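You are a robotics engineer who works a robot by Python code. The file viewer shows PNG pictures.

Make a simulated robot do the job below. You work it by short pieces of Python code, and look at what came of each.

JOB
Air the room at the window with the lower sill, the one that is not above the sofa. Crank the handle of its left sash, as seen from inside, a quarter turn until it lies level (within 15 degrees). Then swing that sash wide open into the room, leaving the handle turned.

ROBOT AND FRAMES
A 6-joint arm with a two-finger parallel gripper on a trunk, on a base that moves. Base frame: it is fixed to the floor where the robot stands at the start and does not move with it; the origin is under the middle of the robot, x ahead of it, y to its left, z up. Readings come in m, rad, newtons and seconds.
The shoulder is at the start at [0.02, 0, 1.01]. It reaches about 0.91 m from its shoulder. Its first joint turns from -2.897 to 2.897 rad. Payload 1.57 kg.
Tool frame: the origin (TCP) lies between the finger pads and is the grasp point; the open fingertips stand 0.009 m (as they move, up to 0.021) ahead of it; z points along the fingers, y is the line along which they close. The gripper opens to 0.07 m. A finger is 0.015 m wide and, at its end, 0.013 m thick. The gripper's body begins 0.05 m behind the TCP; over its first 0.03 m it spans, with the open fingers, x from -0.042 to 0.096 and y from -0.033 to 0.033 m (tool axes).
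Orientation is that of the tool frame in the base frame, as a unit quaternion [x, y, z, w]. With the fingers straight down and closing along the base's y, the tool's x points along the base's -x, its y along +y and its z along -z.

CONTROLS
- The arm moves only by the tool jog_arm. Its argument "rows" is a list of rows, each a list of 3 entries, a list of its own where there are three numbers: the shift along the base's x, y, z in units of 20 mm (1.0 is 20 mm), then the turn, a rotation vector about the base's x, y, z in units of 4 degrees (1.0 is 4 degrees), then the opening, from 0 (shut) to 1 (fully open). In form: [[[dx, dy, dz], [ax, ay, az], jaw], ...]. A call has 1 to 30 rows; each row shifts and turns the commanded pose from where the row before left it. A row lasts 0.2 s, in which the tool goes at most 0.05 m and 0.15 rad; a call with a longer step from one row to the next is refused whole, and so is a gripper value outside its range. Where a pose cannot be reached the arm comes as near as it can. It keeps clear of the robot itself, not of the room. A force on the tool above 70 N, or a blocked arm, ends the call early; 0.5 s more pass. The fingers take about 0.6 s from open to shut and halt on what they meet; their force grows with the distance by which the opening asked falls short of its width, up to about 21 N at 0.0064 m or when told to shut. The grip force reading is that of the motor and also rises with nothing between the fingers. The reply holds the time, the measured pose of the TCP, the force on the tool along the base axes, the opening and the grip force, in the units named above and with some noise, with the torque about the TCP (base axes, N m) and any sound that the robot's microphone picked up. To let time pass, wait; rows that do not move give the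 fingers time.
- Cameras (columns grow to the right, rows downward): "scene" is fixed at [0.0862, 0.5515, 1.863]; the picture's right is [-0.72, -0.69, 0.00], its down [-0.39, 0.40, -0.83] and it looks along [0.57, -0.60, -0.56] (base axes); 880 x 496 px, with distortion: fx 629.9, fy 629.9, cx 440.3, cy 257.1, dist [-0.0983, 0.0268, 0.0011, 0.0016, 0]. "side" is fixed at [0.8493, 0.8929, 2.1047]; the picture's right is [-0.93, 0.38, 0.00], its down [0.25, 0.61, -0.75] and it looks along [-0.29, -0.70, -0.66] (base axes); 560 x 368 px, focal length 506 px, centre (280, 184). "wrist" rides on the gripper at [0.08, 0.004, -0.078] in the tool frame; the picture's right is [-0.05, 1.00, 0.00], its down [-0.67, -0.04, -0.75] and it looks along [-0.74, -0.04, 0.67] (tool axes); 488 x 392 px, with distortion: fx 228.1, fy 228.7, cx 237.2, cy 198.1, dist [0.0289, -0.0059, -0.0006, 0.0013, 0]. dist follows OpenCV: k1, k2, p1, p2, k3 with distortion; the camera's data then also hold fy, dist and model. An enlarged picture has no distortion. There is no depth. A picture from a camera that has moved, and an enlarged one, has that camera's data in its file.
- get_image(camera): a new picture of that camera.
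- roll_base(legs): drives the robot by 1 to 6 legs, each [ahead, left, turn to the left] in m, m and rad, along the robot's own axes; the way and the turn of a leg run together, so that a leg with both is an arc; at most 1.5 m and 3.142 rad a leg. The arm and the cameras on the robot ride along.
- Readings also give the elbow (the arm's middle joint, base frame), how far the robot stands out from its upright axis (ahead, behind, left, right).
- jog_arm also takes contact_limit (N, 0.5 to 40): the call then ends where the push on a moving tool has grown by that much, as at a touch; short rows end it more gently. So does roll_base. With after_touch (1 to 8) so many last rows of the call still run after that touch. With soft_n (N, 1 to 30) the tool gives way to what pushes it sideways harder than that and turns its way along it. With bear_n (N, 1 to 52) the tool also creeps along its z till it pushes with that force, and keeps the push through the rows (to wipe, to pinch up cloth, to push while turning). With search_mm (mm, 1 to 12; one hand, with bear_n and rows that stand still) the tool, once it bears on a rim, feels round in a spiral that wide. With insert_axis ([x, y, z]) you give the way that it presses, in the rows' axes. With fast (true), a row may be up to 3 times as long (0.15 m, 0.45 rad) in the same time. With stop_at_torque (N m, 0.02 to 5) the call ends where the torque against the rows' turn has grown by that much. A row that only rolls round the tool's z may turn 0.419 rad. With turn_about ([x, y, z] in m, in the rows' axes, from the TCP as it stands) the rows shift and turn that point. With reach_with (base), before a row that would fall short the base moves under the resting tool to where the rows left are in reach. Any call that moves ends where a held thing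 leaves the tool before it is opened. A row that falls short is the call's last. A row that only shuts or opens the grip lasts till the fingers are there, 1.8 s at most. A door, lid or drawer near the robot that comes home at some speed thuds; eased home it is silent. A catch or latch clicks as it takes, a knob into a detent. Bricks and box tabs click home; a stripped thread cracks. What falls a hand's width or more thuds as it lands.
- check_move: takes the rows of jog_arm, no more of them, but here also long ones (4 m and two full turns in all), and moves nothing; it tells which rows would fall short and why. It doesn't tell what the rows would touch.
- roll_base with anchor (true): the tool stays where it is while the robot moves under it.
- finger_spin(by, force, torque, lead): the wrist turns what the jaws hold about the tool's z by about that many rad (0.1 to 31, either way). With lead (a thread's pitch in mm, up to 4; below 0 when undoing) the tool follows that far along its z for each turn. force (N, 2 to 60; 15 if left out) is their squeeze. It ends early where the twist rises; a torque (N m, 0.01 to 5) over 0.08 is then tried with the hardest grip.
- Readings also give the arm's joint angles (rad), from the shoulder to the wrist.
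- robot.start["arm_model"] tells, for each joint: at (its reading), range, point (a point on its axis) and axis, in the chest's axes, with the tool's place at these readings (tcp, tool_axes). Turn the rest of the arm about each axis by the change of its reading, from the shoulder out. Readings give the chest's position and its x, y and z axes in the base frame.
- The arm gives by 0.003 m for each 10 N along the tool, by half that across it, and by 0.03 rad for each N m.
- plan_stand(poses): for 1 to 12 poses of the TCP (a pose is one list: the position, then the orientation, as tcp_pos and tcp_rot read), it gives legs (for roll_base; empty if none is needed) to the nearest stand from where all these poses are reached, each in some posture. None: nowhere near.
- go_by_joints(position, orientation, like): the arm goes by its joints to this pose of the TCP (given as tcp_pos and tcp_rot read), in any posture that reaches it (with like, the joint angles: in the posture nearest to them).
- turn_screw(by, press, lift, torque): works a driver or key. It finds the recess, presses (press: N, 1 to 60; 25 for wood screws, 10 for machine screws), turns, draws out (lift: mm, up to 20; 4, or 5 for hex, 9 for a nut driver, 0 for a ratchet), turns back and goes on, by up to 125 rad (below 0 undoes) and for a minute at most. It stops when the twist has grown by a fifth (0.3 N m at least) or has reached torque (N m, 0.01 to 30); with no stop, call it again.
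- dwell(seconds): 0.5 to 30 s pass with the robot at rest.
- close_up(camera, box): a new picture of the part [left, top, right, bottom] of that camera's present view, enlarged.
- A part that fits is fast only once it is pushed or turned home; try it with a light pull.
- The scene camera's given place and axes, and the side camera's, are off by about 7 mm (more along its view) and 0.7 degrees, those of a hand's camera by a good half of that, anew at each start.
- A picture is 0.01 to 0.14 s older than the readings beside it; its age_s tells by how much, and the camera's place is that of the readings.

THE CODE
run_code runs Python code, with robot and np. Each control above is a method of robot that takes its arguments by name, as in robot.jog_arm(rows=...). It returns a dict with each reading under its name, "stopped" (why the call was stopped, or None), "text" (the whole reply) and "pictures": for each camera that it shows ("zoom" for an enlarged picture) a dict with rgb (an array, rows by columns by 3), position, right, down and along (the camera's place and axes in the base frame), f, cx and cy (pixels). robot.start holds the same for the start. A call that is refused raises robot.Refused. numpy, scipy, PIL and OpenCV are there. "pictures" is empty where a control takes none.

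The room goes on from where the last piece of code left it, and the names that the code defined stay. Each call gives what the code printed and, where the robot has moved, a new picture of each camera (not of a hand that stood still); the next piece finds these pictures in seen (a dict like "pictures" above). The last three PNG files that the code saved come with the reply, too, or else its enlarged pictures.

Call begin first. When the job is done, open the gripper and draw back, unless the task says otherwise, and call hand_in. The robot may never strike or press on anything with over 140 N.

Request:
begin()

```text
The code runs in /workdir/runs/start0.
clock: 0.0
tcp_pos: [0.3788, 0.1383, 0.9985]
tcp_rot: [0.0, 1.0, 0.001, 0.0]
ft_force: [-1.1, 0.3, -0.1]
torque: [0.01, 0.0, 0.02]
opening: 0.0696
grasp_force: 0.1
joint angles: [-0.365, 0.086, 0.0, 2.103, 0.002, 0.951, 0.363]
elbow: [0.0844, 0.0259, 1.3699]
robot x, y, heading: [-0.0032, 0.006, -0.0]
stands out: [0.434, 0.375, 0.333, 0.331]
chest position: [0.0012, 0.0009, 1.0085]
chest axes: [[1.0, 0.0, -0.0008], [0.0, 1.0, -0.0011], [0.0008, 0.0011, 1.0]]
at 0 s; pictures: scene, wrist, side
```

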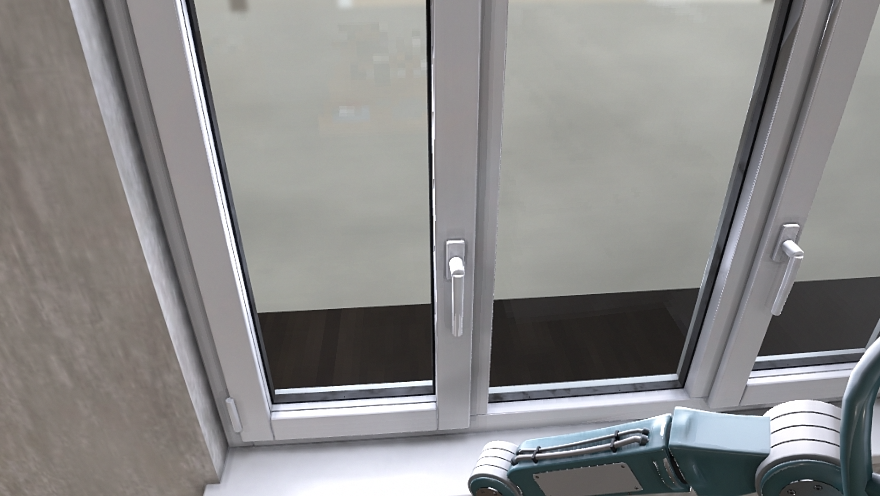

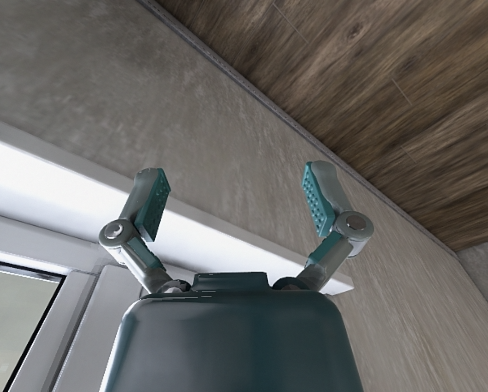

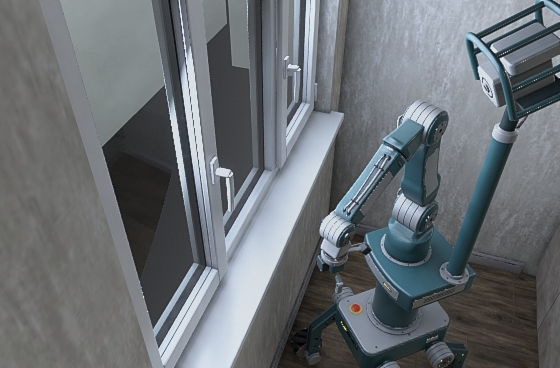

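```python
import json
def show(d,ind=0):
    for k,v in d.items():
        if isinstance(v,dict):
            print(' '*ind+k+':'); show(v,ind+2)
        elif isinstance(v,np.ndarray) and v.size>30:
            print(' '*ind+k, v.shape)
        else: print(' '*ind+k, v)
show(robot.start)
from PIL import Image
for c in ['scene','side','wrist']:
    im=Image.fromarray(robot.start['pictures'][c]['rgb'])
    im.resize((im.width*2,im.height*2),Image.LANCZOS).save(c+'0.png')
```

```text
stopped None
text clock: 0.0
tcp_pos: [0.3788, 0.1383, 0.9985]
tcp_rot: [0.0, 1.0, 0.001, 0.0]
ft_force: [-1.1, 0.3, -0.1]
torque: [0.01, 0.0, 0.02]
opening: 0.0696
grasp_force: 0.1
joint angles: [-0.365, 0.086, 0.0, 2.103, 0.002, 0.951, 0.363]
elbow: [0.0844, 0.0259, 1.3699]
robot x, y, heading: [-0.0032, 0.006, -0.0]
stands out: [0.434, 0.375, 0.333, 0.331]
chest position: [0.0012, 0.0009, 1.0085]
chest axes: [[1.0, 0.0, -0.0008], [0.0, 1.0, -0.0011], [0.0008, 0.0011, 1.0]]
clock 0.0
tcp_pos [0.3788, 0.1383, 0.9985]
tcp_rot [0.0, 1.0, 0.001, 0.0]
ft_force [-1.1, 0.3, -0.1]
torque [0.01, 0.0, 0.02]
opening 0.0696
grasp_force 0.1
joint angles [-0.365, 0.086, 0.0, 2.103, 0.002, 0.951, 0.363]
elbow [0.0844, 0.0259, 1.3699]
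robot x, y, heading [-0.0032, 0.006, -0.0]
stands out [0.434, 0.375, 0.333, 0.331]
chest position [0.0012, 0.0009, 1.0085]
chest axes [[1.0, 0.0, -0.0008], [0.0, 1.0, -0.0011], [0.0008, 0.0011, 1.0]]
pictures:
  scene:
    position [0.0862 0.5515 1.863 ]
    right [-0.7212 -0.6927  0.    ]
    down [-0.3879  0.4038 -0.8285]
    along [ 0.574  -0.5975 -0.5599]
    f 629.9
    cx 440.3
    cy 257.1
    fy 629.9
    dist [-0.0983  0.0268  0.0011  0.0016  0.    ]
    model radial
    age_s 0.046
    rgb (496, 880, 3)
  wrist:
    position [0.2972 0.1442 1.0773]
    right [5.140e-02 9.987e-01 5.000e-04]
    down [ 0.6653 -0.0346  0.7459]
    along [ 0.7448 -0.038  -0.6661]
    f 228.1
    cx 237.2
    cy 198.1
    fy 228.7
    dist [ 0.0289 -0.0059 -0.0006  0.0013  0.    ]
    model radial
    age_s 0.029
    rgb (392, 488, 3)
  side:
    position [0.8493 0.8929 2.1047]
    right [-0.9255  0.3787  0.    ]
    down [ 0.2492  0.6089 -0.7531]
    along [-0.2852 -0.697  -0.6579]
    f 505.5
    cx 280.0
    cy 184.0
    age_s 0.041
    rgb (368, 560, 3)
arm_model:
  at [-0.36442, 0.08517, 0.0, 2.10347, 0.00105, 0.95155, 0.36303]
  range [[-2.86234, 2.86234], [-1.46608, 2.05949], [0.0, 0.0], [0.03491, 2.56563], [-2.86234, 2.86234], [-2.00713, 2.00713], [-3.00197, 3.00197]]
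  point [[0.0193, -0.001, -0.1664], [0.0192, -0.0012, 0.0011], [0.0277, 0.002, 0.1094], [0.0831, 0.0229, 0.3588], [0.1909, 0.0641, 0.3236], [0.3763, 0.1349, 0.1829], [0.3765, 0.1351, 0.1129]]
  axis [[0.0008, 0.0011, -1.0], [-0.3564, 0.9343, 0.0008], [0.0, 0.0, 0.0], [-0.3564, 0.9343, 0.0008], [0.7621, 0.2912, -0.5783], [-0.3558, 0.9346, 0.0016], [0.0019, 0.0025, -1.0]]
  slides [False, False, False, False, False, False, False]
  tcp [0.3767, 0.1354, -0.0082]
  tool_axes [[-1.0, -0.0008, -0.0019], [-0.0008, 1.0, 0.0025], [0.0019, 0.0025, -1.0]]
at 0 s; pictures: scene0.png, side0.png, wrist0.png
```

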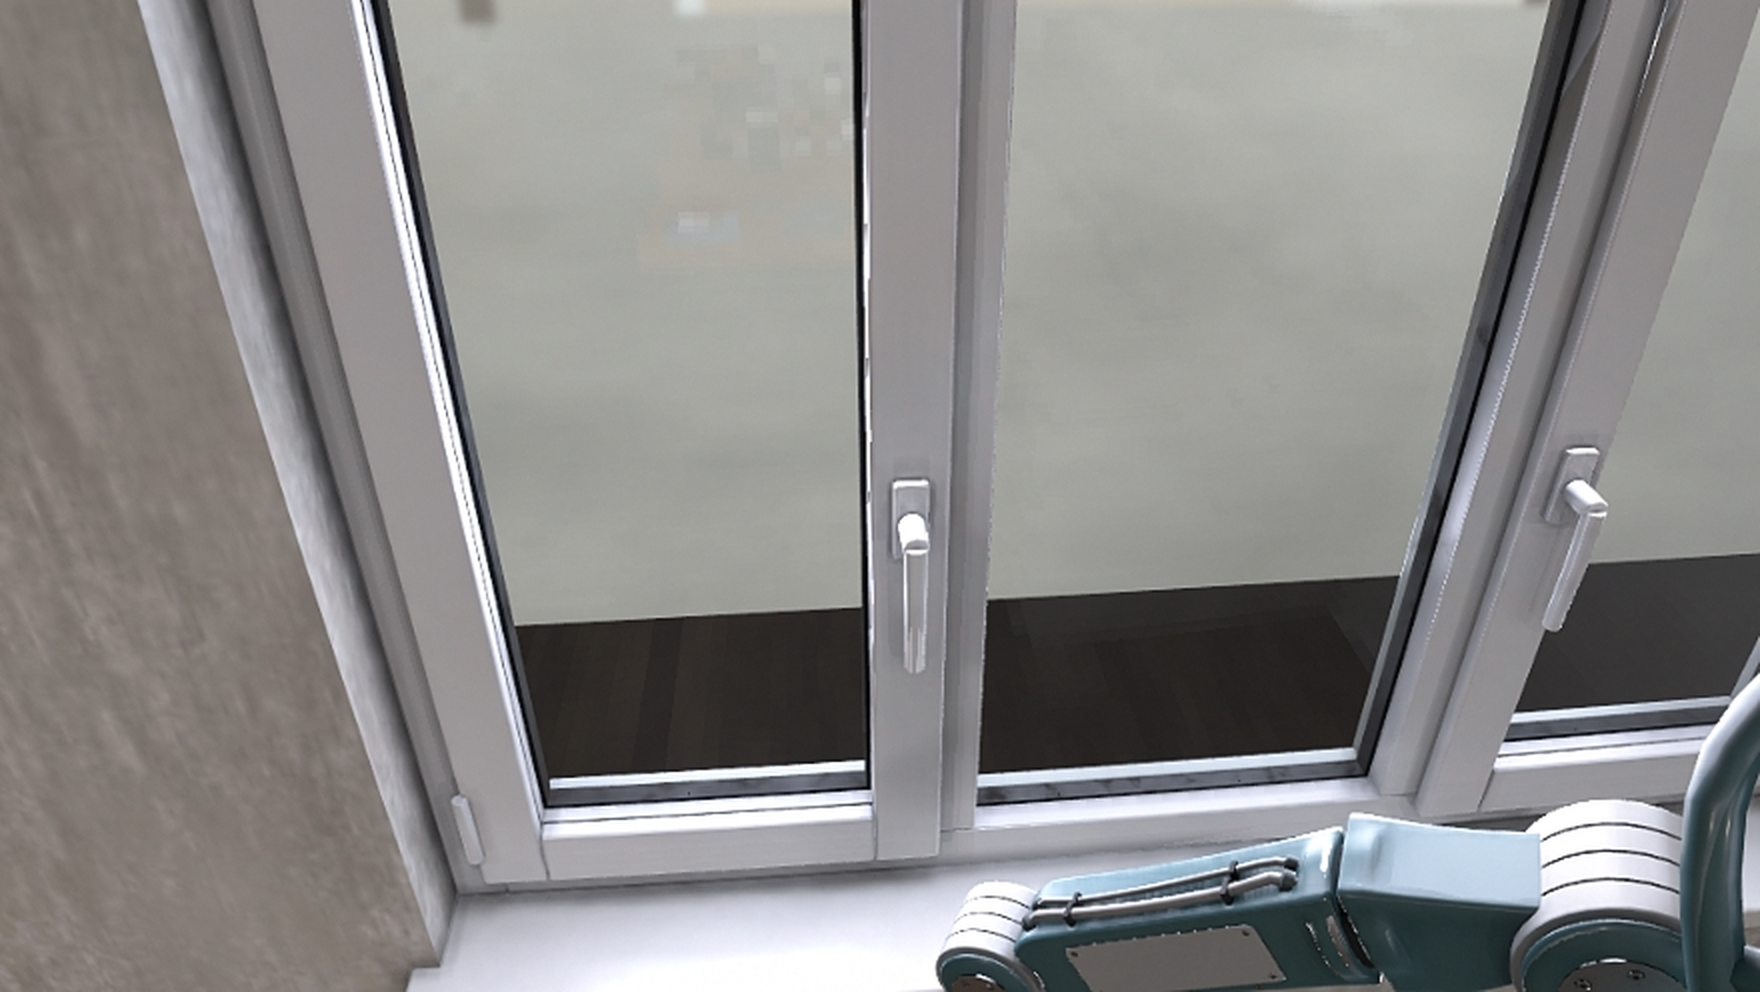

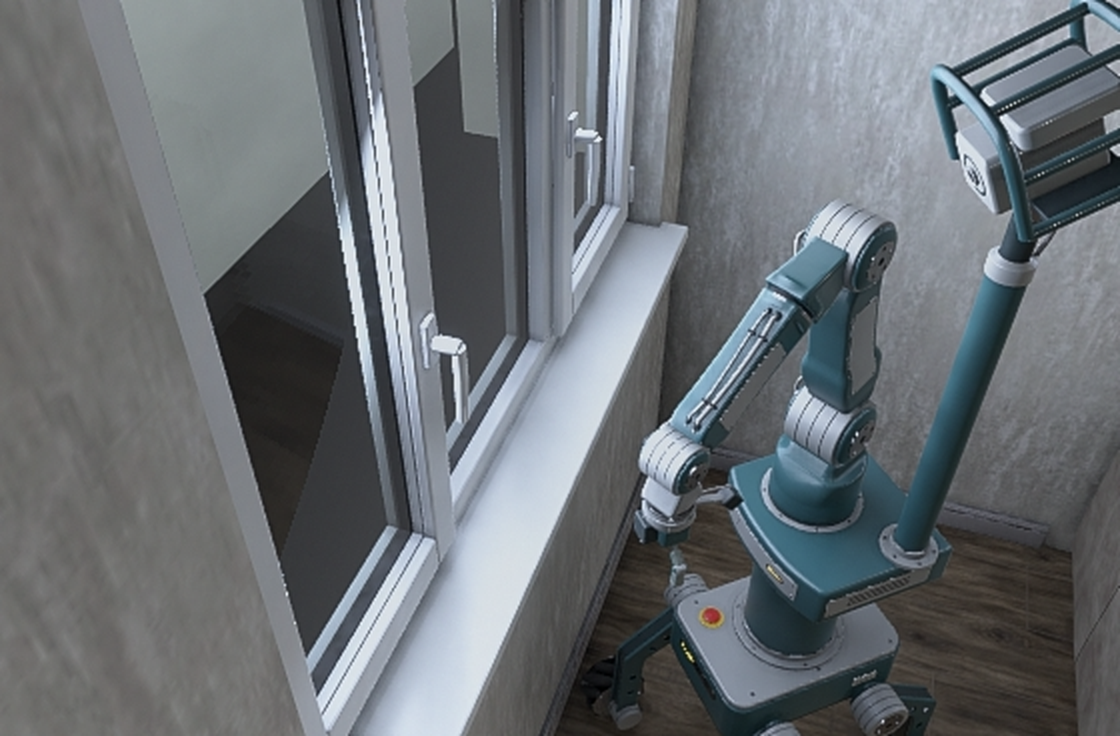

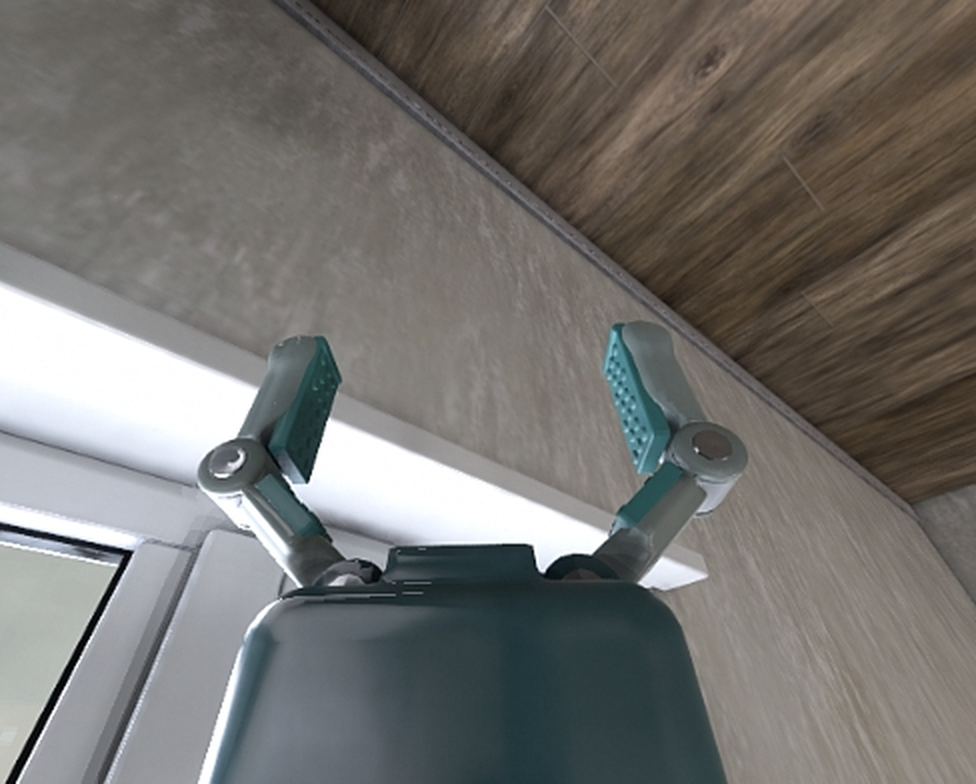

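```python
import cv2
from scipy.spatial.transform import Rotation as R
np.set_printoptions(precision=4,suppress=True)
def ray(p,u,v):
    f=p['f']; fy=p.get('fy',f)
    K=np.array([[f,0,p['cx']],[0,fy,p['cy']],[0,0,1.]])
    d=np.array(p.get('dist',np.zeros(5)),float)
    x,y=cv2.undistortPoints(np.array([[[u,v]]],float),K,d).ravel()
    r=np.array(p['along'])+x*np.array(p['right'])+y*np.array(p['down'])
    return np.array(p['position'],float), r/np.linalg.norm(r)
def proj(p,X):
    X=np.atleast_2d(X)-np.array(p['position'])
    c=np.stack([X@np.array(p['right']),X@np.array(p['down']),X@np.array(p['along'])],1)
    f=p['f']; fy=p.get('fy',f)
    K=np.array([[f,0,p['cx']],[0,fy,p['cy']],[0,0,1.]])
    d=np.array(p.get('dist',np.zeros(5)),float)
    return cv2.projectPoints(c,np.zeros(3),np.zeros(3),K,d)[0].reshape(-1,2)
def tri(*obs):
    A=np.zeros((3,3));b=np.zeros(3);rs=[]
    for p,u,v in obs:
        o,r=ray(p,u,v);M=np.eye(3)-np.outer(r,r);A+=M;b+=M@o;rs.append((o,M))
    X=np.linalg.solve(A,b)
    return X,[round(float(np.linalg.norm(M@(X-o))),4) for o,M in rs]
def onplane(p,u,v,n,d):
    o,r=ray(p,u,v);n=np.array(n,float);t=(d-n@o)/(n@r);return o+t*r
P0=robot.start['pictures']
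z1=robot.close_up(camera='scene',box=[400,225,520,345])['pictures']['zoom']
z2=robot.close_up(camera='side',box=[185,140,265,220])['pictures']['zoom']
for z in (z1,z2): show(z)
```

```text
position [0.0862 0.5515 1.863 ]
right [-0.7212 -0.6927  0.    ]
down [-0.3879  0.4038 -0.8285]
along [ 0.574  -0.5975 -0.5599]
f 2604.9
cx 358.2
cy 133.0
age_s 0.046
rgb (497, 880, 3)
position [0.8493 0.8929 2.1047]
right [-0.9255  0.3787  0.    ]
down [ 0.2492  0.6089 -0.7531]
along [-0.2852 -0.697  -0.6579]
f 2325.5
cx 533.0
cy 202.4
age_s 0.041
rgb (368, 560, 3)
at 0 s; pictures: 002_zoom.png, 003_zoom.png
```

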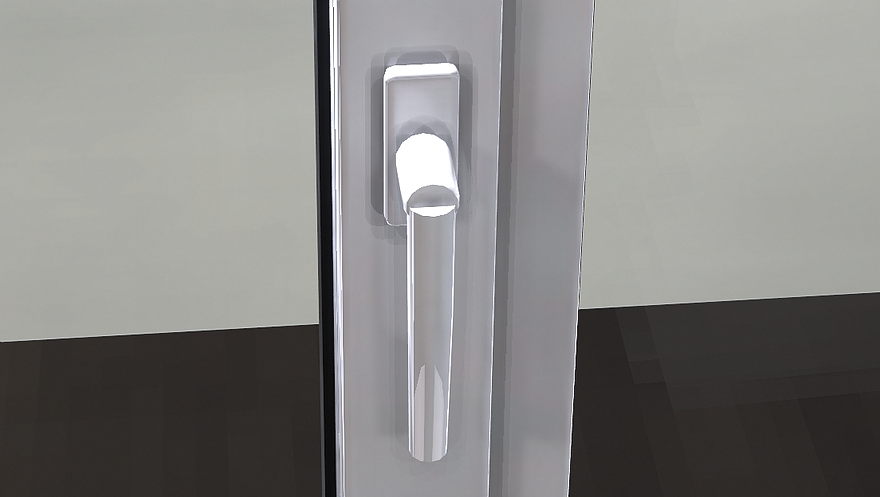

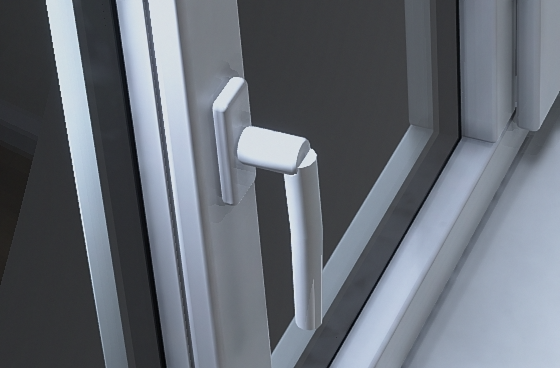

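```python
S=P0['scene'];D=P0['side']
pts={}
pts['neck_end']=tri((z1,433,205),(z2,304,157))
pts['lever_end']=tri((z1,428,455),(z2,308,323))
pts['ros_top_l']=tri((z1,386,77),(z2,222,110))
pts['ros_top_r']=tri((z1,457,75),(z2,245,80))
pts['ros_bot_l']=tri((z1,388,224),(z2,233,204))
pts['neck2']=tri((S,797,254),(D,299,68))
pts['lever2_end']=tri((S,776,313),(D,293,102))
pts['sash_br']=tri((S,469,428),(D,227,269))
pts['sash2_bl']=tri((S,709,406),(D,281,167))
for k,v in pts.items(): print(k,v)
```

```text
neck_end (array([ 0.6035, -0.0275,  1.3089]), [0.0018, 0.0018])
lever_end (array([ 0.6078, -0.0325,  1.183 ]), [0.0021, 0.0021])
ros_top_l (array([ 0.6413, -0.0424,  1.341 ]), [0.0021, 0.0021])
ros_top_r (array([ 0.6229, -0.0614,  1.3414]), [0.0022, 0.0022])
ros_bot_l (array([ 0.6406, -0.0437,  1.2739]), [0.0026, 0.0026])
neck2 (array([ 0.2397, -0.4358,  1.3187]), [0.0021, 0.0021])
lever2_end (array([ 0.2433, -0.4695,  1.1744]), [0.0014, 0.0014])
sash_br (array([ 0.6233, -0.0886,  0.892 ]), [0.0008, 0.0008])
sash2_bl (array([ 0.2945, -0.4514,  0.9155]), [0.0021, 0.0021])
at 0 s; pictures: none, as the robot has not moved
```

```python
Z=[0,0,1]
def fl(p,u,v,z=0): return onplane(p,u,v,Z,z)
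print('floor side', fl(D,537,276), fl(D,522,274), fl(D,473,262), fl(D,538,330), fl(D,553,368), fl(D,283,368), fl(D,322,250))
# sill
for z in (0.84,0.86,0.88):
    print(z,'sill side',fl(D,343,113,z),fl(D,232,368,z),'scene',fl(S,206,484,z),fl(S,229,447,z), fl(S,469,433,z))
# sash bottom edge
print(fl(S,243,441,0.892),fl(S,469,428,0.892))
z3=robot.close_up(camera='scene',box=[180,370,400,496])['pictures']['zoom']
z4=robot.close_up(camera='side',box=[130,240,320,368])['pictures']['zoom']
z5=robot.close_up(camera='side',box=[250,20,400,150])['pictures']['zoom']
```

```text
floor side [-1.0315 -0.1493  0.    ] [-0.9682 -0.1895  0.    ] [-0.7823 -0.3536  0.    ] [-0.799   0.1047  0.    ] [-0.7186  0.2813  0.    ] [ 0.3977 -0.1755  0.    ] [-0.0679 -0.7381  0.    ]
0.84 sill side [-0.1484 -0.7914  0.84  ] [0.7046 0.1991 0.84  ] scene [0.9206 0.3349 0.84  ] [0.9677 0.2551 0.84  ] [ 0.6436 -0.1139  0.84  ]
0.86 sill side [-0.1326 -0.7648  0.86  ] [0.7069 0.21   0.86  ] scene [0.9043 0.3391 0.86  ] [0.9504 0.2609 0.86  ] [ 0.6327 -0.1009  0.86  ]
0.88 sill side [-0.1168 -0.7382  0.88  ] [0.7092 0.221  0.88  ] scene [0.888  0.3433 0.88  ] [0.9332 0.2667 0.88  ] [ 0.6218 -0.0879  0.88  ]
[0.9162 0.2427 0.892 ] [ 0.6236 -0.0895  0.892 ]
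at 0 s; pictures: 004_zoom.png, 005_zoom.png, 006_zoom.png
```

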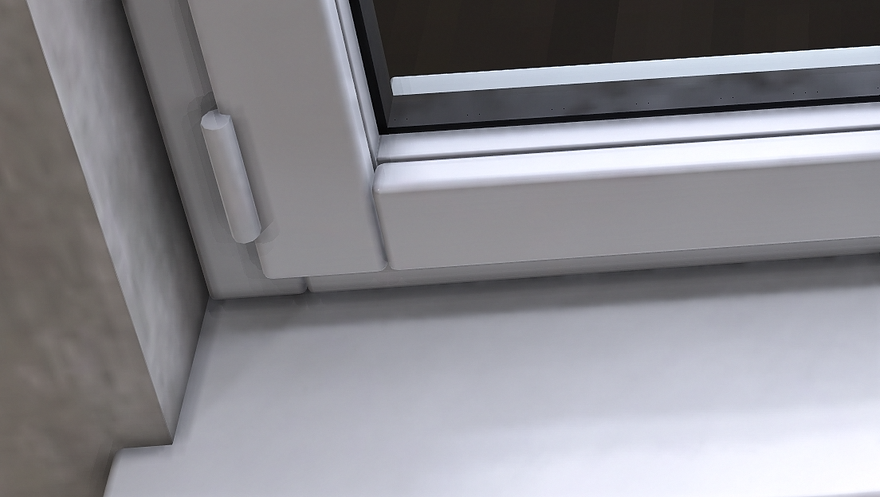

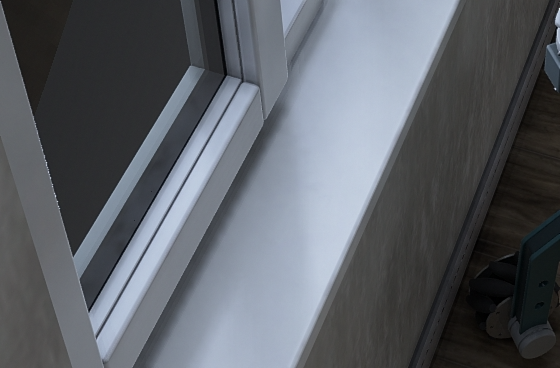

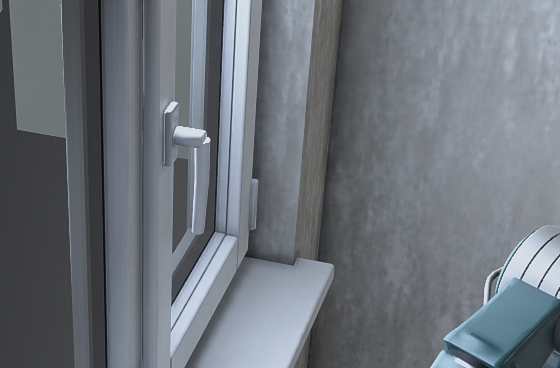

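```python
AM=robot.start['arm_model']
q0=np.array(AM['at']);PT=np.array(AM['point']);AX=np.array(AM['axis']);RNG=np.array(AM['range'])
TCP0=np.array(AM['tcp']);RT0=np.array(AM['tool_axes']).T
def fk(q):
    Rm=np.eye(3);t=np.zeros(3);ps=[]
    for i in range(7):
        ps.append(Rm@PT[i]+t)
        if i==2: continue
        r=R.from_rotvec(AX[i]/np.linalg.norm(AX[i])*(q[i]-q0[i])).as_matrix()
        t=Rm@(PT[i]-r@PT[i])+t; Rm=Rm@r
    return Rm@TCP0+t, Rm@RT0, np.array(ps)
from scipy.optimize import least_squares
IDX=[0,1,3,4,5,6]
def ik(p,Rm,qi,base=(0,0,0)):
    Rb=R.from_euler('z',base[2]).as_matrix(); c=np.array([base[0],base[1],1.0085])
    pl=Rb.T@(p-c);Rl=Rb.T@Rm
    def f(x):
        q=np.zeros(7);q[IDX]=x;a,b,_=fk(q)
        return np.r_[a-pl,0.2*R.from_matrix(b@Rl.T).as_rotvec()]
    s=least_squares(f,np.clip(np.array(qi)[IDX],RNG[IDX,0]+1e-3,RNG[IDX,1]-1e-3),bounds=(RNG[IDX,0],RNG[IDX,1]))
    q=np.zeros(7);q[IDX]=s.x
    return q,np.linalg.norm(s.fun),(Rb@fk(q)[2].T).T+c
last=robot.start
def st(r):
    global last
    last=r
    print('t',r['clock'],'stop',r['stopped'],'tcp',r['tcp_pos'],'F',r['ft_force'],'T',r['torque'],'open',r['opening'],'grip',r['grasp_force'],'q',r['joint angles'])
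    return r
def cur(): return np.array(last['tcp_pos']),R.from_quat(last['tcp_rot'])
def rows_to(p,Rt,jaw,step=0.03,astep=0.1,frm=None):
    p0,R0=cur() if frm is None else frm
    dp=np.array(p)-p0;dr=(Rt*R0.inv()).as_rotvec()
    n=int(max(1,np.ceil(np.linalg.norm(dp)/step),np.ceil(np.linalg.norm(dr)/astep)))
    return [[list(map(float,dp/n/0.02)),list(map(float,np.degrees(dr)/n/4)),jaw] for _ in range(n)]
def goto(p,Rt,jaw,step=0.03,astep=0.1,**kw):
    rows=rows_to(p,Rt,jaw,step,astep)
    for i in range(0,len(rows),30):
        r=robot.jog_arm(rows=rows[i:i+30],**kw)
        if r['stopped']: break
    return st(r)
def toolR(z,x):
    z=np.array(z,float);z/=np.linalg.norm(z);x=np.array(x,float);x-=z*(x@z);x/=np.linalg.norm(x)
    return R.from_matrix(np.stack([x,np.cross(z,x),z],1))
A=np.radians(48.7);U=np.array([np.cos(A),np.sin(A),0]);N=np.array([-np.sin(A),np.cos(A),0]);ZZ=np.array([0,0,1.])
O=np.array([0.639,-0.058,0])
def W(X): X=np.array(X)-O; return np.array([X@U,X@N,X[...,2]]).T
def B(u,n,z): return O+u*U+n*N+z*ZZ
for k,v in pts.items(): print(k,W(v[0]))
print(W([0,0,0]),W(last['tcp_pos']))
Rl=toolR(U*np.sin(0.5)-ZZ*np.cos(0.5),-U)
pl=np.array([0.28,0.36,1.25])
print(W(pl),ik(pl,Rl.as_matrix(),q0))
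print(robot.check_move(rows=rows_to(pl,Rl,1))['text'])
```

```text
neck_end [-0.0006  0.0468  1.3089]
lever_end [-0.0015  0.0402  1.183 ]
ros_top_l [0.0132 0.0086 1.341 ]
ros_top_r [-0.0132  0.0098  1.3414]
ros_bot_l [0.0118 0.0082 1.2739]
neck2 [-0.5474  0.0507  1.3187]
lever2_end [-0.5703  0.0257  1.1744]
sash_br [-0.0334 -0.0083  0.892 ]
sash2_bl [-0.5229 -0.0008  0.9155]
[-0.3782  0.5183  0.    ] [-0.0243  0.325   0.9985]
[0.0771 0.5456 1.25  ] (array([-0.97  , -0.1108,  0.    ,  1.6664, -0.0648,  1.0913,  0.1353]), np.float64(4.6244758266846075e-11), array([[ 0.0193, -0.001 ,  0.8421],
       [ 0.0192, -0.0012,  1.0096],
       [ 0.0123, -0.0112,  1.1176],
       [ 0.0176, -0.0034,  1.3738],
       [ 0.082 ,  0.0905,  1.4137],
       [ 0.2195,  0.2911,  1.4177],
       [ 0.2417,  0.3164,  1.3563]]))
every row is in reach
at 0 s; pictures: scene, wrist, side
```

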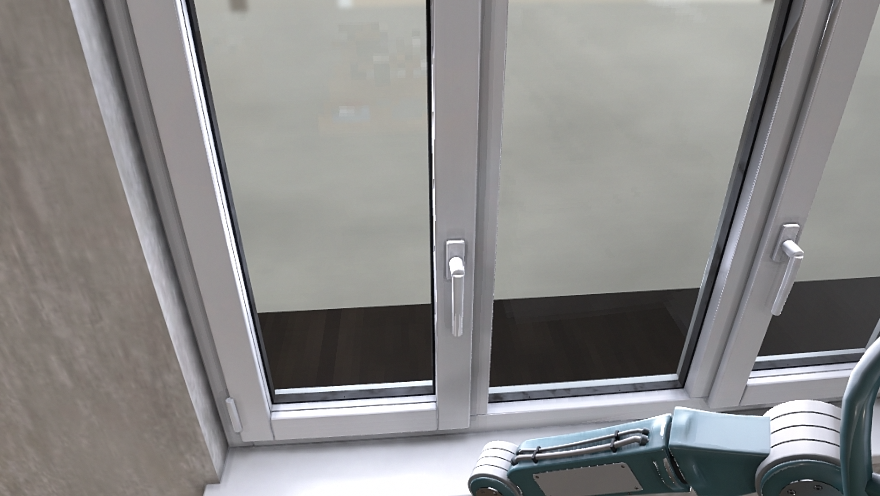

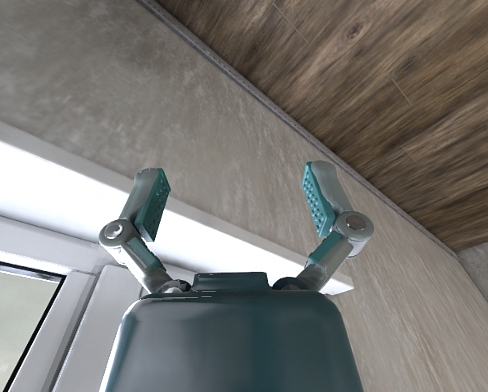

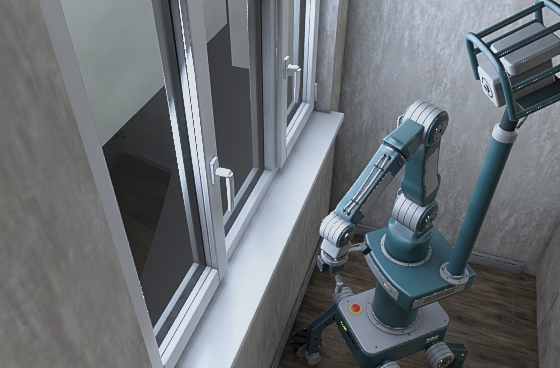

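```python
r=goto(pl,Rl,1)
def wsave(p,name,flip=True,s=2):
    im=Image.fromarray(p['rgb'])
    if flip: im=im.rotate(180)
    im.resize((im.width*s,im.height*s),Image.LANCZOS).save(name)
print(r['pictures'].keys())
w1=robot.get_image(camera='wrist')['pictures']['wrist']
wsave(w1,'w1.png')
```

```text
t 3.0 stop None tcp [0.2795, 0.3594, 1.249] F [0.4, 0.8, -0.3] T [-0.01, -0.04, 0.0] open 0.0696 grip 0.1 q [-0.969, -0.122, 0.0, 1.67, -0.065, 1.1, 0.129]
dict_keys([])
at 3 s; pictures: scene, wrist, side, w1.png
```

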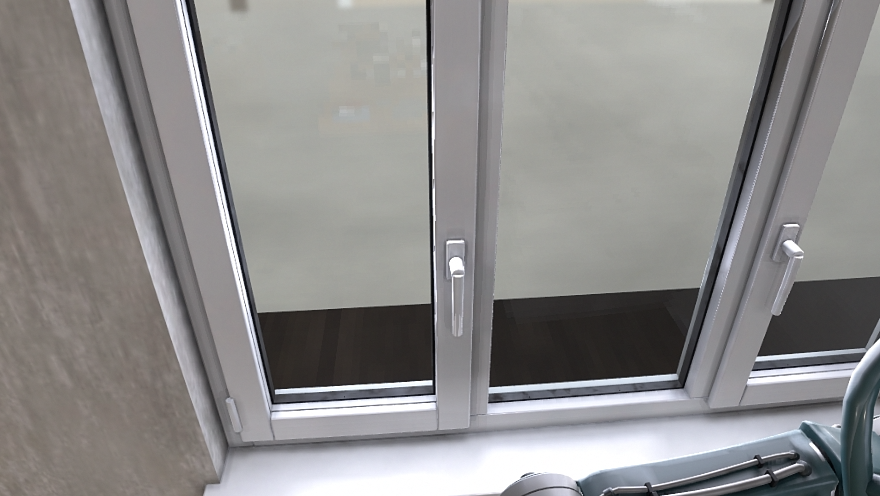

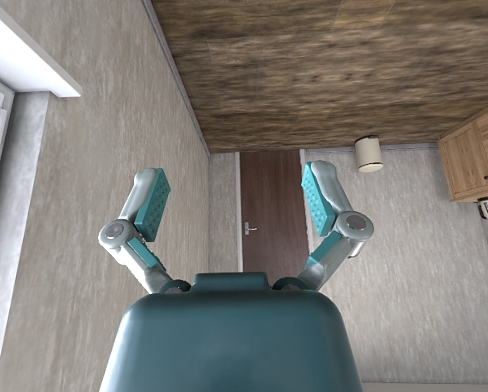

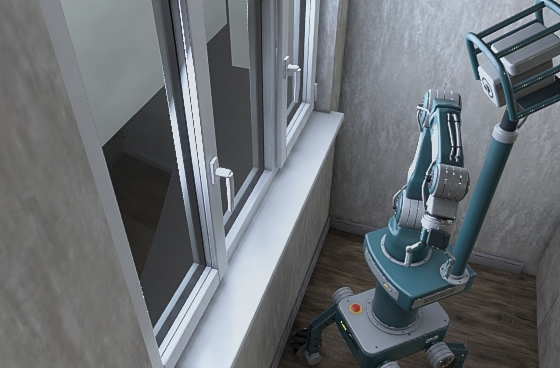

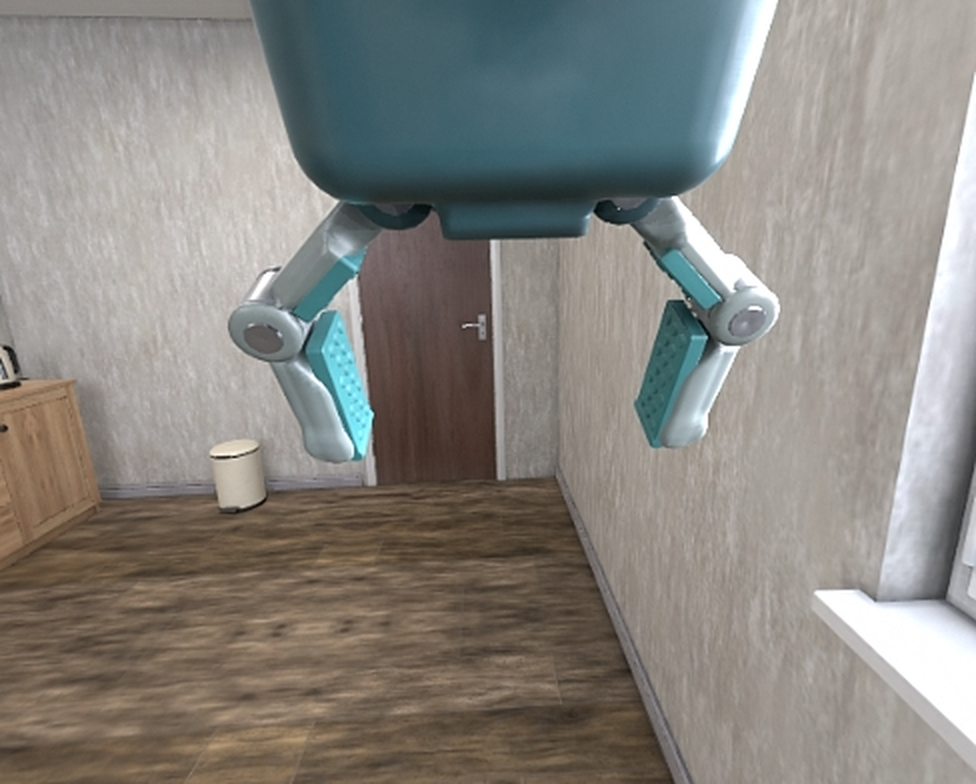

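```python
Rl2=toolR(-ZZ*np.cos(0.3)+np.sin(0.3)*(N+0.3*U)/np.linalg.norm(N+0.3*U),-(N+0.3*U))
print(ik(pl,Rl2.as_matrix(),last['joint angles'])[:2])
print(robot.check_move(rows=rows_to(pl,Rl2,1))['text'])
r=goto(pl,Rl2,1)
w2=robot.get_image(camera='wrist')['pictures']['wrist']
wsave(w2,'w2.png')
```

```text
(array([-0.8229,  0.1006,  0.    ,  1.392 ,  0.289 ,  1.5699, -1.2949]), np.float64(3.959118596839501e-10))
every row is in reach
t 6.8 stop None tcp [0.279, 0.3579, 1.2529] F [-0.4, -0.6, -0.2] T [-0.01, 0.01, 0.01] open 0.0696 grip 0.0 q [-0.817, 0.087, 0.0, 1.395, 0.295, 1.581, -1.295]
at 7 s; pictures: scene, wrist, side, w2.png
```

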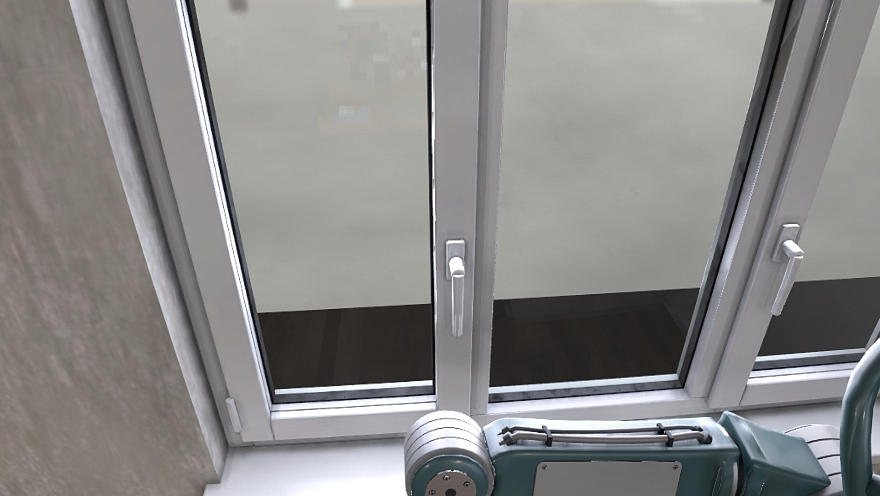

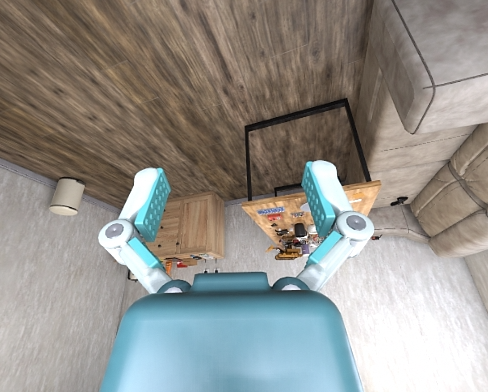

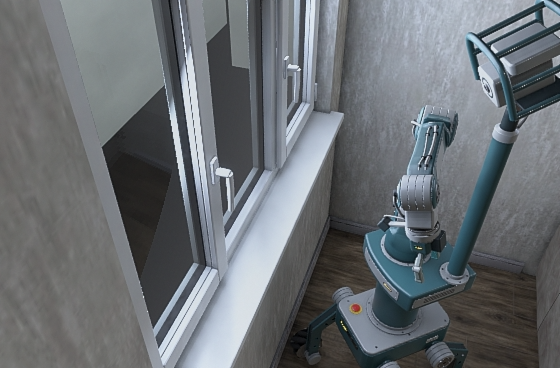

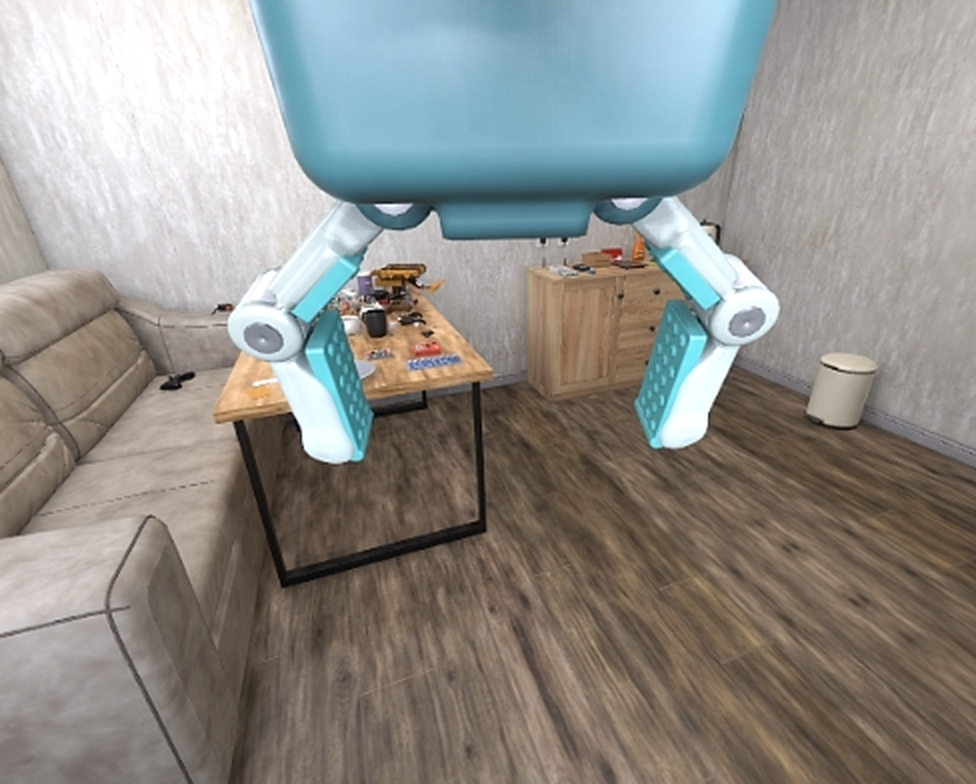

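```python
def unflip(x,y): return (487.5-x/2+0.25, 391.5-y/2+0.25)
for nm,(x,y),z in [('sofa floor',(232,770),0),('sofa floor2',(262,580),0),('leg1',(285,587),0),('leg2',(487,533),0),('arm top',(110,608),0.62),('arm top2',(150,517),0.62),('arm top3',(0,635),0.62)]:
    print(nm,W(fl(w2,*unflip(x,y),z)))
print('skirt',W(fl(w1,*unflip(668,780),0)),W(fl(w1,*unflip(555,478),0)))
print('sill',W(fl(w1,*unflip(814,592),0.86)),W(fl(w1,*unflip(878,600),0.86)),W(fl(w1,*unflip(947,599),0.86)))
print('sill',W(fl(S,206,484,.86)),W(fl(S,221,482,.86)),W(fl(S,229,447,.86)))
print('sill tri',W(tri((S,206,484),(w1,*unflip(814,592)))[0]),W(tri((S,221,482),(w1,*unflip(878,600)))[0]),W(tri((S,229,447),(w1,*unflip(947,599)))[0]))
print('hinge',W(onplane(z3,215,122,N,N@O+0.005)),W(onplane(z3,246,235,N,N@O+0.005)),W(onplane(z3,266,277,N,N@O)))
```

```text
sofa floor [-0.3751  1.2908  0.    ]
sofa floor2 [-0.3748  1.9035  0.    ]
leg1 [-0.2952  1.8392  0.    ]
leg2 [0.4537 1.835  0.    ]
arm top [-0.4199  1.2444  0.62  ]
arm top2 [-0.4315  1.5036  0.62  ]
arm top3 [-0.5702  1.248   0.62  ]
skirt [0.8888 0.1047 0.    ] [2.7206 0.1077 0.    ]
sill [0.492  0.1158 0.86  ] [0.4727 0.0453 0.86  ] [ 0.4699 -0.0432  0.86  ]
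sill [0.4734 0.0628 0.86  ] [0.4455 0.0598 0.86  ] [ 0.4451 -0.0235  0.86  ]
sill tri [0.4637 0.1144 0.8901] [0.4341 0.0841 0.8923] [0.4342 0.0005 0.89  ]
hinge [0.4074 0.005  1.0208] [0.4073 0.005  0.9408] [ 0.4051 -0.      0.9032]
at 7 s; pictures: none, as the robot has not moved
```

```python
HINGE=np.array([0.408,0.007]); HZ=1.309; GN=0.038; GR=0.07
def pose(phi,th,back=0,gr=None,gn=None):
    gr=GR if gr is None else gr; gn=GN if gn is None else gn
    # phi: handle turn (0 hanging, pi/2 toward the hinge); th: sash opening
    Rh=R.from_rotvec(-N*phi)
    c=B(0,gn+back,HZ)
    p=c+Rh.apply(-ZZ*gr); Rt=Rh*toolR(-N,-ZZ)
    h=B(HINGE[0],HINGE[1],0); Rs=R.from_rotvec(-ZZ*th)
    return h+Rs.apply(p-h),Rs*Rt
print(W(pose(0,0)[0]),W(pose(np.pi/2,0)[0]),W(pose(np.pi/2,np.pi/2)[0]))
def sim(bu,bn,seq,q=None,hd=0):
    b=B(bu,bn,0); q=np.array([0.4,0.3,0,1.3,0,0.3,0]) if q is None else q
    for phi,th,back in seq:
        p,Rt=pose(np.radians(phi),np.radians(th),back)
        q,e,ps=ik(p,Rt.as_matrix(),q,(b[0],b[1],hd))
        print((phi,th,back),q[IDX].round(2),round(e,4),'elbow',W(ps[3]).round(2),'wrist',W(ps[5]).round(2))
    return q
for bu,bn in [(-0.08,0.76),(-0.15,0.76)]:
    print(bu,bn)
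    q=sim(bu,bn,[(0,0,0.12),(0,0,0),(30,0,0),(60,0,0),(90,0,0)]+[(90,t,0) for t in (10,20,30,40,50,60)])
for bu,bn in [(0.35,0.88),(0.55,0.88)]:
    print(bu,bn)
    sim(bu,bn,[(90,t,0) for t in (40,50,60,70,80,90)]+[(90,90,0.06)],q)
```

```text
[-0.     0.038  1.239] [0.07  0.038 1.309] [0.439 0.345 1.309]
-0.08 0.76
(0, 0, 0.12) [ 0.55  0.08  1.97  0.36 -0.5  -0.32] 0.0 elbow [-0.06  0.68  1.37] wrist [0.   0.35 1.24]
(0, 0, 0) [ 0.59  0.39  1.55  0.36 -0.39 -0.34] 0.0 elbow [-0.05  0.57  1.33] wrist [0.   0.23 1.24]
(30, 0, 0) [ 0.52  0.4   1.5   0.55 -0.38  0.  ] 0.0 elbow [-0.03  0.57  1.33] wrist [0.04 0.23 1.25]
(60, 0, 0) [ 0.48  0.4   1.43  0.78 -0.35  0.3 ] 0.0 elbow [-0.03  0.57  1.33] wrist [0.06 0.23 1.27]
(90, 0, 0) [ 0.46  0.4   1.34  1.03 -0.31  0.56] 0.0 elbow [-0.02  0.58  1.33] wrist [0.07 0.23 1.31]
(90, 10, 0) [ 0.34  0.28  1.5   1.24 -0.59  0.39] 0.0 elbow [-0.02  0.62  1.35] wrist [0.11 0.28 1.31]
(90, 20, 0) [ 0.2   0.23  1.58  1.38 -0.89  0.3 ] 0.0 elbow [-0.01  0.64  1.35] wrist [0.17 0.33 1.31]
(90, 30, 0) [ 0.06  0.23  1.57  1.48 -1.2   0.25] 0.0 elbow [0.01 0.65 1.35] wrist [0.23 0.37 1.31]
(90, 40, 0) [-0.08  0.3   1.47  1.56 -1.5   0.2 ] 0.0 elbow [0.04 0.64 1.34] wrist [0.29 0.39 1.31]
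(90, 50, 0) [-0.19  0.43  1.29  1.6  -1.78  0.15] 0.0 elbow [0.08 0.63 1.32] wrist [0.36 0.41 1.31]
(90, 60, 0) [-0.26  0.61  1.    1.59 -2.01  0.04] 0.0046 elbow [0.13 0.61 1.29] wrist [0.43 0.41 1.31]
-0.15 0.76
(0, 0, 0.12) [ 0.38  0.12  1.91  0.67 -0.56 -0.59] 0.0 elbow [-0.11  0.67  1.36] wrist [0.   0.35 1.24]
(0, 0, 0) [ 0.46  0.43  1.49  0.67 -0.43 -0.63] 0.0 elbow [-0.09  0.57  1.32] wrist [0.   0.23 1.24]
(30, 0, 0) [ 0.4   0.45  1.43  0.84 -0.44 -0.27] 0.0 elbow [-0.08  0.56  1.32] wrist [0.04 0.23 1.25]
(60, 0, 0) [ 0.35  0.46  1.33  1.05 -0.43  0.04] 0.0 elbow [-0.07  0.56  1.32] wrist [0.06 0.23 1.27]
(90, 0, 0) [ 0.34  0.47  1.23  1.27 -0.4   0.33] 0.0 elbow [-0.06  0.56  1.32] wrist [0.07 0.23 1.31]
(90, 10, 0) [ 0.22  0.37  1.38  1.36 -0.69  0.28] 0.0 elbow [-0.06  0.6   1.33] wrist [0.11 0.28 1.31]
(90, 20, 0) [ 0.09  0.34  1.43  1.45 -1.    0.23] 0.0 elbow [-0.05  0.62  1.34] wrist [0.17 0.33 1.31]
(90, 30, 0) [-0.05  0.37  1.38  1.52 -1.3   0.18] 0.0 elbow [-0.02  0.63  1.33] wrist [0.23 0.37 1.31]
(90, 40, 0) [-0.17  0.46  1.24  1.57 -1.59  0.13] 0.0 elbow [0.01 0.62 1.32] wrist [0.29 0.39 1.31]
(90, 50, 0) [-0.26  0.63  0.97  1.58 -1.85  0.03] 0.0 elbow [0.06 0.61 1.28] wrist [0.36 0.41 1.31]
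(90, 60, 0) [-0.32  1.13  0.03  1.35 -2.01 -0.46] 0.0077 elbow [0.16 0.57 1.13] wrist [0.43 0.41 1.31]
0.35 0.88
(90, 40, 0) [ 0.8   0.95  0.03  2.24 -1.24 -0.86] 0.1243 elbow [0.34 0.55 1.19] wrist [0.31 0.27 1.42]
(90, 50, 0) [ 0.67  0.95  0.03  1.97 -1.49 -0.69] 0.1306 elbow [0.38 0.55 1.19] wrist [0.39 0.27 1.42]
(90, 60, 0) [ 0.55  0.97  0.03  1.77 -1.7  -0.59] 0.1256 elbow [0.41 0.55 1.18] wrist [0.46 0.27 1.4 ]
(90, 70, 0) [ 0.45  1.    0.03  1.61 -1.88 -0.54] 0.1102 elbow [0.45 0.55 1.17] wrist [0.53 0.27 1.39]
(90, 80, 0) [ 0.35  1.04  0.03  1.48 -2.01 -0.51] 0.0846 elbow [0.48 0.56 1.16] wrist [0.59 0.28 1.37]
(90, 90, 0) [ 0.27  1.07  0.03  1.36 -2.01 -0.5 ] 0.0597 elbow [0.51 0.56 1.15] wrist [0.64 0.29 1.34]
(90, 90, 0.06) [ 0.17  1.1   0.03  1.32 -2.01 -0.5 ] 0.05 elbow [0.54 0.57 1.14] wrist [0.7  0.31 1.33]
0.55 0.88
(90, 40, 0) [ 1.22  0.99  0.03  2.77 -0.83 -1.25] 0.0872 elbow [0.41 0.58 1.18] wrist [0.27 0.33 1.39]
(90, 50, 0) [ 1.08  0.96  0.03  2.34 -1.12 -0.92] 0.1119 elbow [0.45 0.57 1.19] wrist [0.35 0.3  1.41]
(90, 60, 0) [ 0.94  0.96  0.03  2.04 -1.38 -0.72] 0.1223 elbow [0.49 0.55 1.19] wrist [0.43 0.28 1.41]
(90, 70, 0) [ 0.82  0.98  0.03  1.83 -1.61 -0.61] 0.1209 elbow [0.53 0.54 1.18] wrist [0.5  0.26 1.4 ]
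(90, 80, 0) [ 0.71  1.    0.03  1.66 -1.8  -0.54] 0.1088 elbow [0.56 0.54 1.17] wrist [0.57 0.25 1.39]
(90, 90, 0) [ 0.61  1.03  0.03  1.52 -1.95 -0.5 ] 0.0862 elbow [0.6  0.54 1.16] wrist [0.63 0.24 1.37]
(90, 90, 0.06) [ 0.51  1.04  0.03  1.47 -2.01 -0.5 ] 0.0801 elbow [0.63 0.54 1.16] wrist [0.69 0.25 1.36]
at 7 s; pictures: none, as the robot has not moved
```

```python
r=st(robot.roll_base(legs=[[0.015,0.384,0]]))
print(r['text'])
print(W(r['chest position']))
p,Rt=pose(0,0,0.14)
print(robot.check_move(rows=rows_to(p,Rt,1))['text'])
b=(r['chest position'][0],r['chest position'][1],r['robot x, y, heading'][2])
def simline(p,Rt,n=10):
    p0,R0=cur();q=np.array(last['joint angles']);dr=(Rt*R0.inv()).as_rotvec()
    b=(last['chest position'][0],last['chest position'][1],last['robot x, y, heading'][2])
    for s in np.linspace(0,1,n+1)[1:]:
        q,e,ps=ik(p0+s*(p-p0),(R.from_rotvec(s*dr)*R0).as_matrix(),q,b)
        print(q[IDX].round(2),round(e,4),'tcp',W(p0+s*(p-p0)).round(2),'elbow',W(ps[3]).round(2),'wrist',W(ps[5]).round(2))
simline(p,Rt)
```

```text
t 9.7 stop None tcp [0.292, 0.7499, 1.2515] F [-0.2, 0.6, -0.4] T [-0.07, 0.02, 0.02] open 0.0696 grip 0.1 q [-0.819, 0.089, 0.0, 1.393, 0.295, 1.58, -1.293]
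clock: 9.7
tcp_pos: [0.292, 0.7499, 1.2515]
tcp_rot: [0.864, -0.48, -0.133, -0.071]
ft_force: [-0.2, 0.6, -0.4]
torque: [-0.07, 0.02, 0.02]
opening: 0.0696
grasp_force: 0.1
joint angles: [-0.819, 0.089, 0.0, 1.393, 0.295, 1.58, -1.293]
elbow: [0.0837, 0.4368, 1.3672]
robot x, y, heading: [0.0138, 0.386, 0.005]
stands out: [0.372, 0.376, 0.396, 0.319]
chest position: [0.0152, 0.3901, 1.009]
chest axes: [[1.0, 0.0017, -0.0007], [-0.0017, 1.0, -0.0043], [0.0007, 0.0043, 1.0]]
[-0.0751  0.7644  1.009 ]
would fall short: row 27, 28, 29, 30 (row 27: joint 6 at its end (1 is at the shoulder); short by 0.021 m and 0.105 rad; another posture of the arm reaches the last pose; with reach_with the robot looks for a place from which the rows are in reach)
[-0.68 -0.12  1.65  0.27  1.35 -1.26] 0.0 tcp [0.34 0.73 1.25] elbow [-0.07  0.75  1.37] wrist [0.28 0.69 1.43]
[-0.5  -0.29  1.84  0.29  1.15 -1.26] 0.0 tcp [0.3  0.67 1.25] elbow [-0.13  0.77  1.37] wrist [0.21 0.65 1.41]
[-0.28 -0.42  1.99  0.37  0.96 -1.31] 0.0 tcp [0.26 0.61 1.25] elbow [-0.16  0.81  1.36] wrist [0.14 0.62 1.39]
[-0.04 -0.5   2.11  0.53  0.8  -1.43] 0.0 tcp [0.23 0.55 1.25] elbow [-0.16  0.85  1.35] wrist [0.09 0.59 1.37]
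[ 0.19 -0.52  2.2   0.79  0.65 -1.61] 0.0 tcp [0.19 0.49 1.25] elbow [-0.14  0.88  1.34] wrist [0.05 0.57 1.34]
[ 0.36 -0.48  2.25  1.15  0.51 -1.86] 0.0 tcp [0.15 0.42 1.24] elbow [-0.11  0.87  1.35] wrist [0.02 0.54 1.31]
[ 0.47 -0.4   2.27  1.67  0.39 -2.24] 0.0 tcp [0.11 0.36 1.24] elbow [-0.09  0.85  1.36] wrist [-0.    0.51  1.29]
[ 0.52 -0.27  2.24  2.37  0.36 -2.76] 0.0 tcp [0.08 0.3  1.24] elbow [-0.08  0.81  1.37] wrist [-0.01  0.47  1.27]
[ 0.58 -0.13  2.15  2.81  0.41 -3.  ] 0.0096 tcp [0.04 0.24 1.24] elbow [-0.07  0.76  1.37] wrist [-0.02  0.42  1.25]
[ 0.67  0.02  2.    2.86  0.42 -2.89] 0.0363 tcp [0.   0.18 1.24] elbow [-0.06  0.7   1.37] wrist [-0.04  0.37  1.25]
at 10 s; pictures: scene, wrist, side
```

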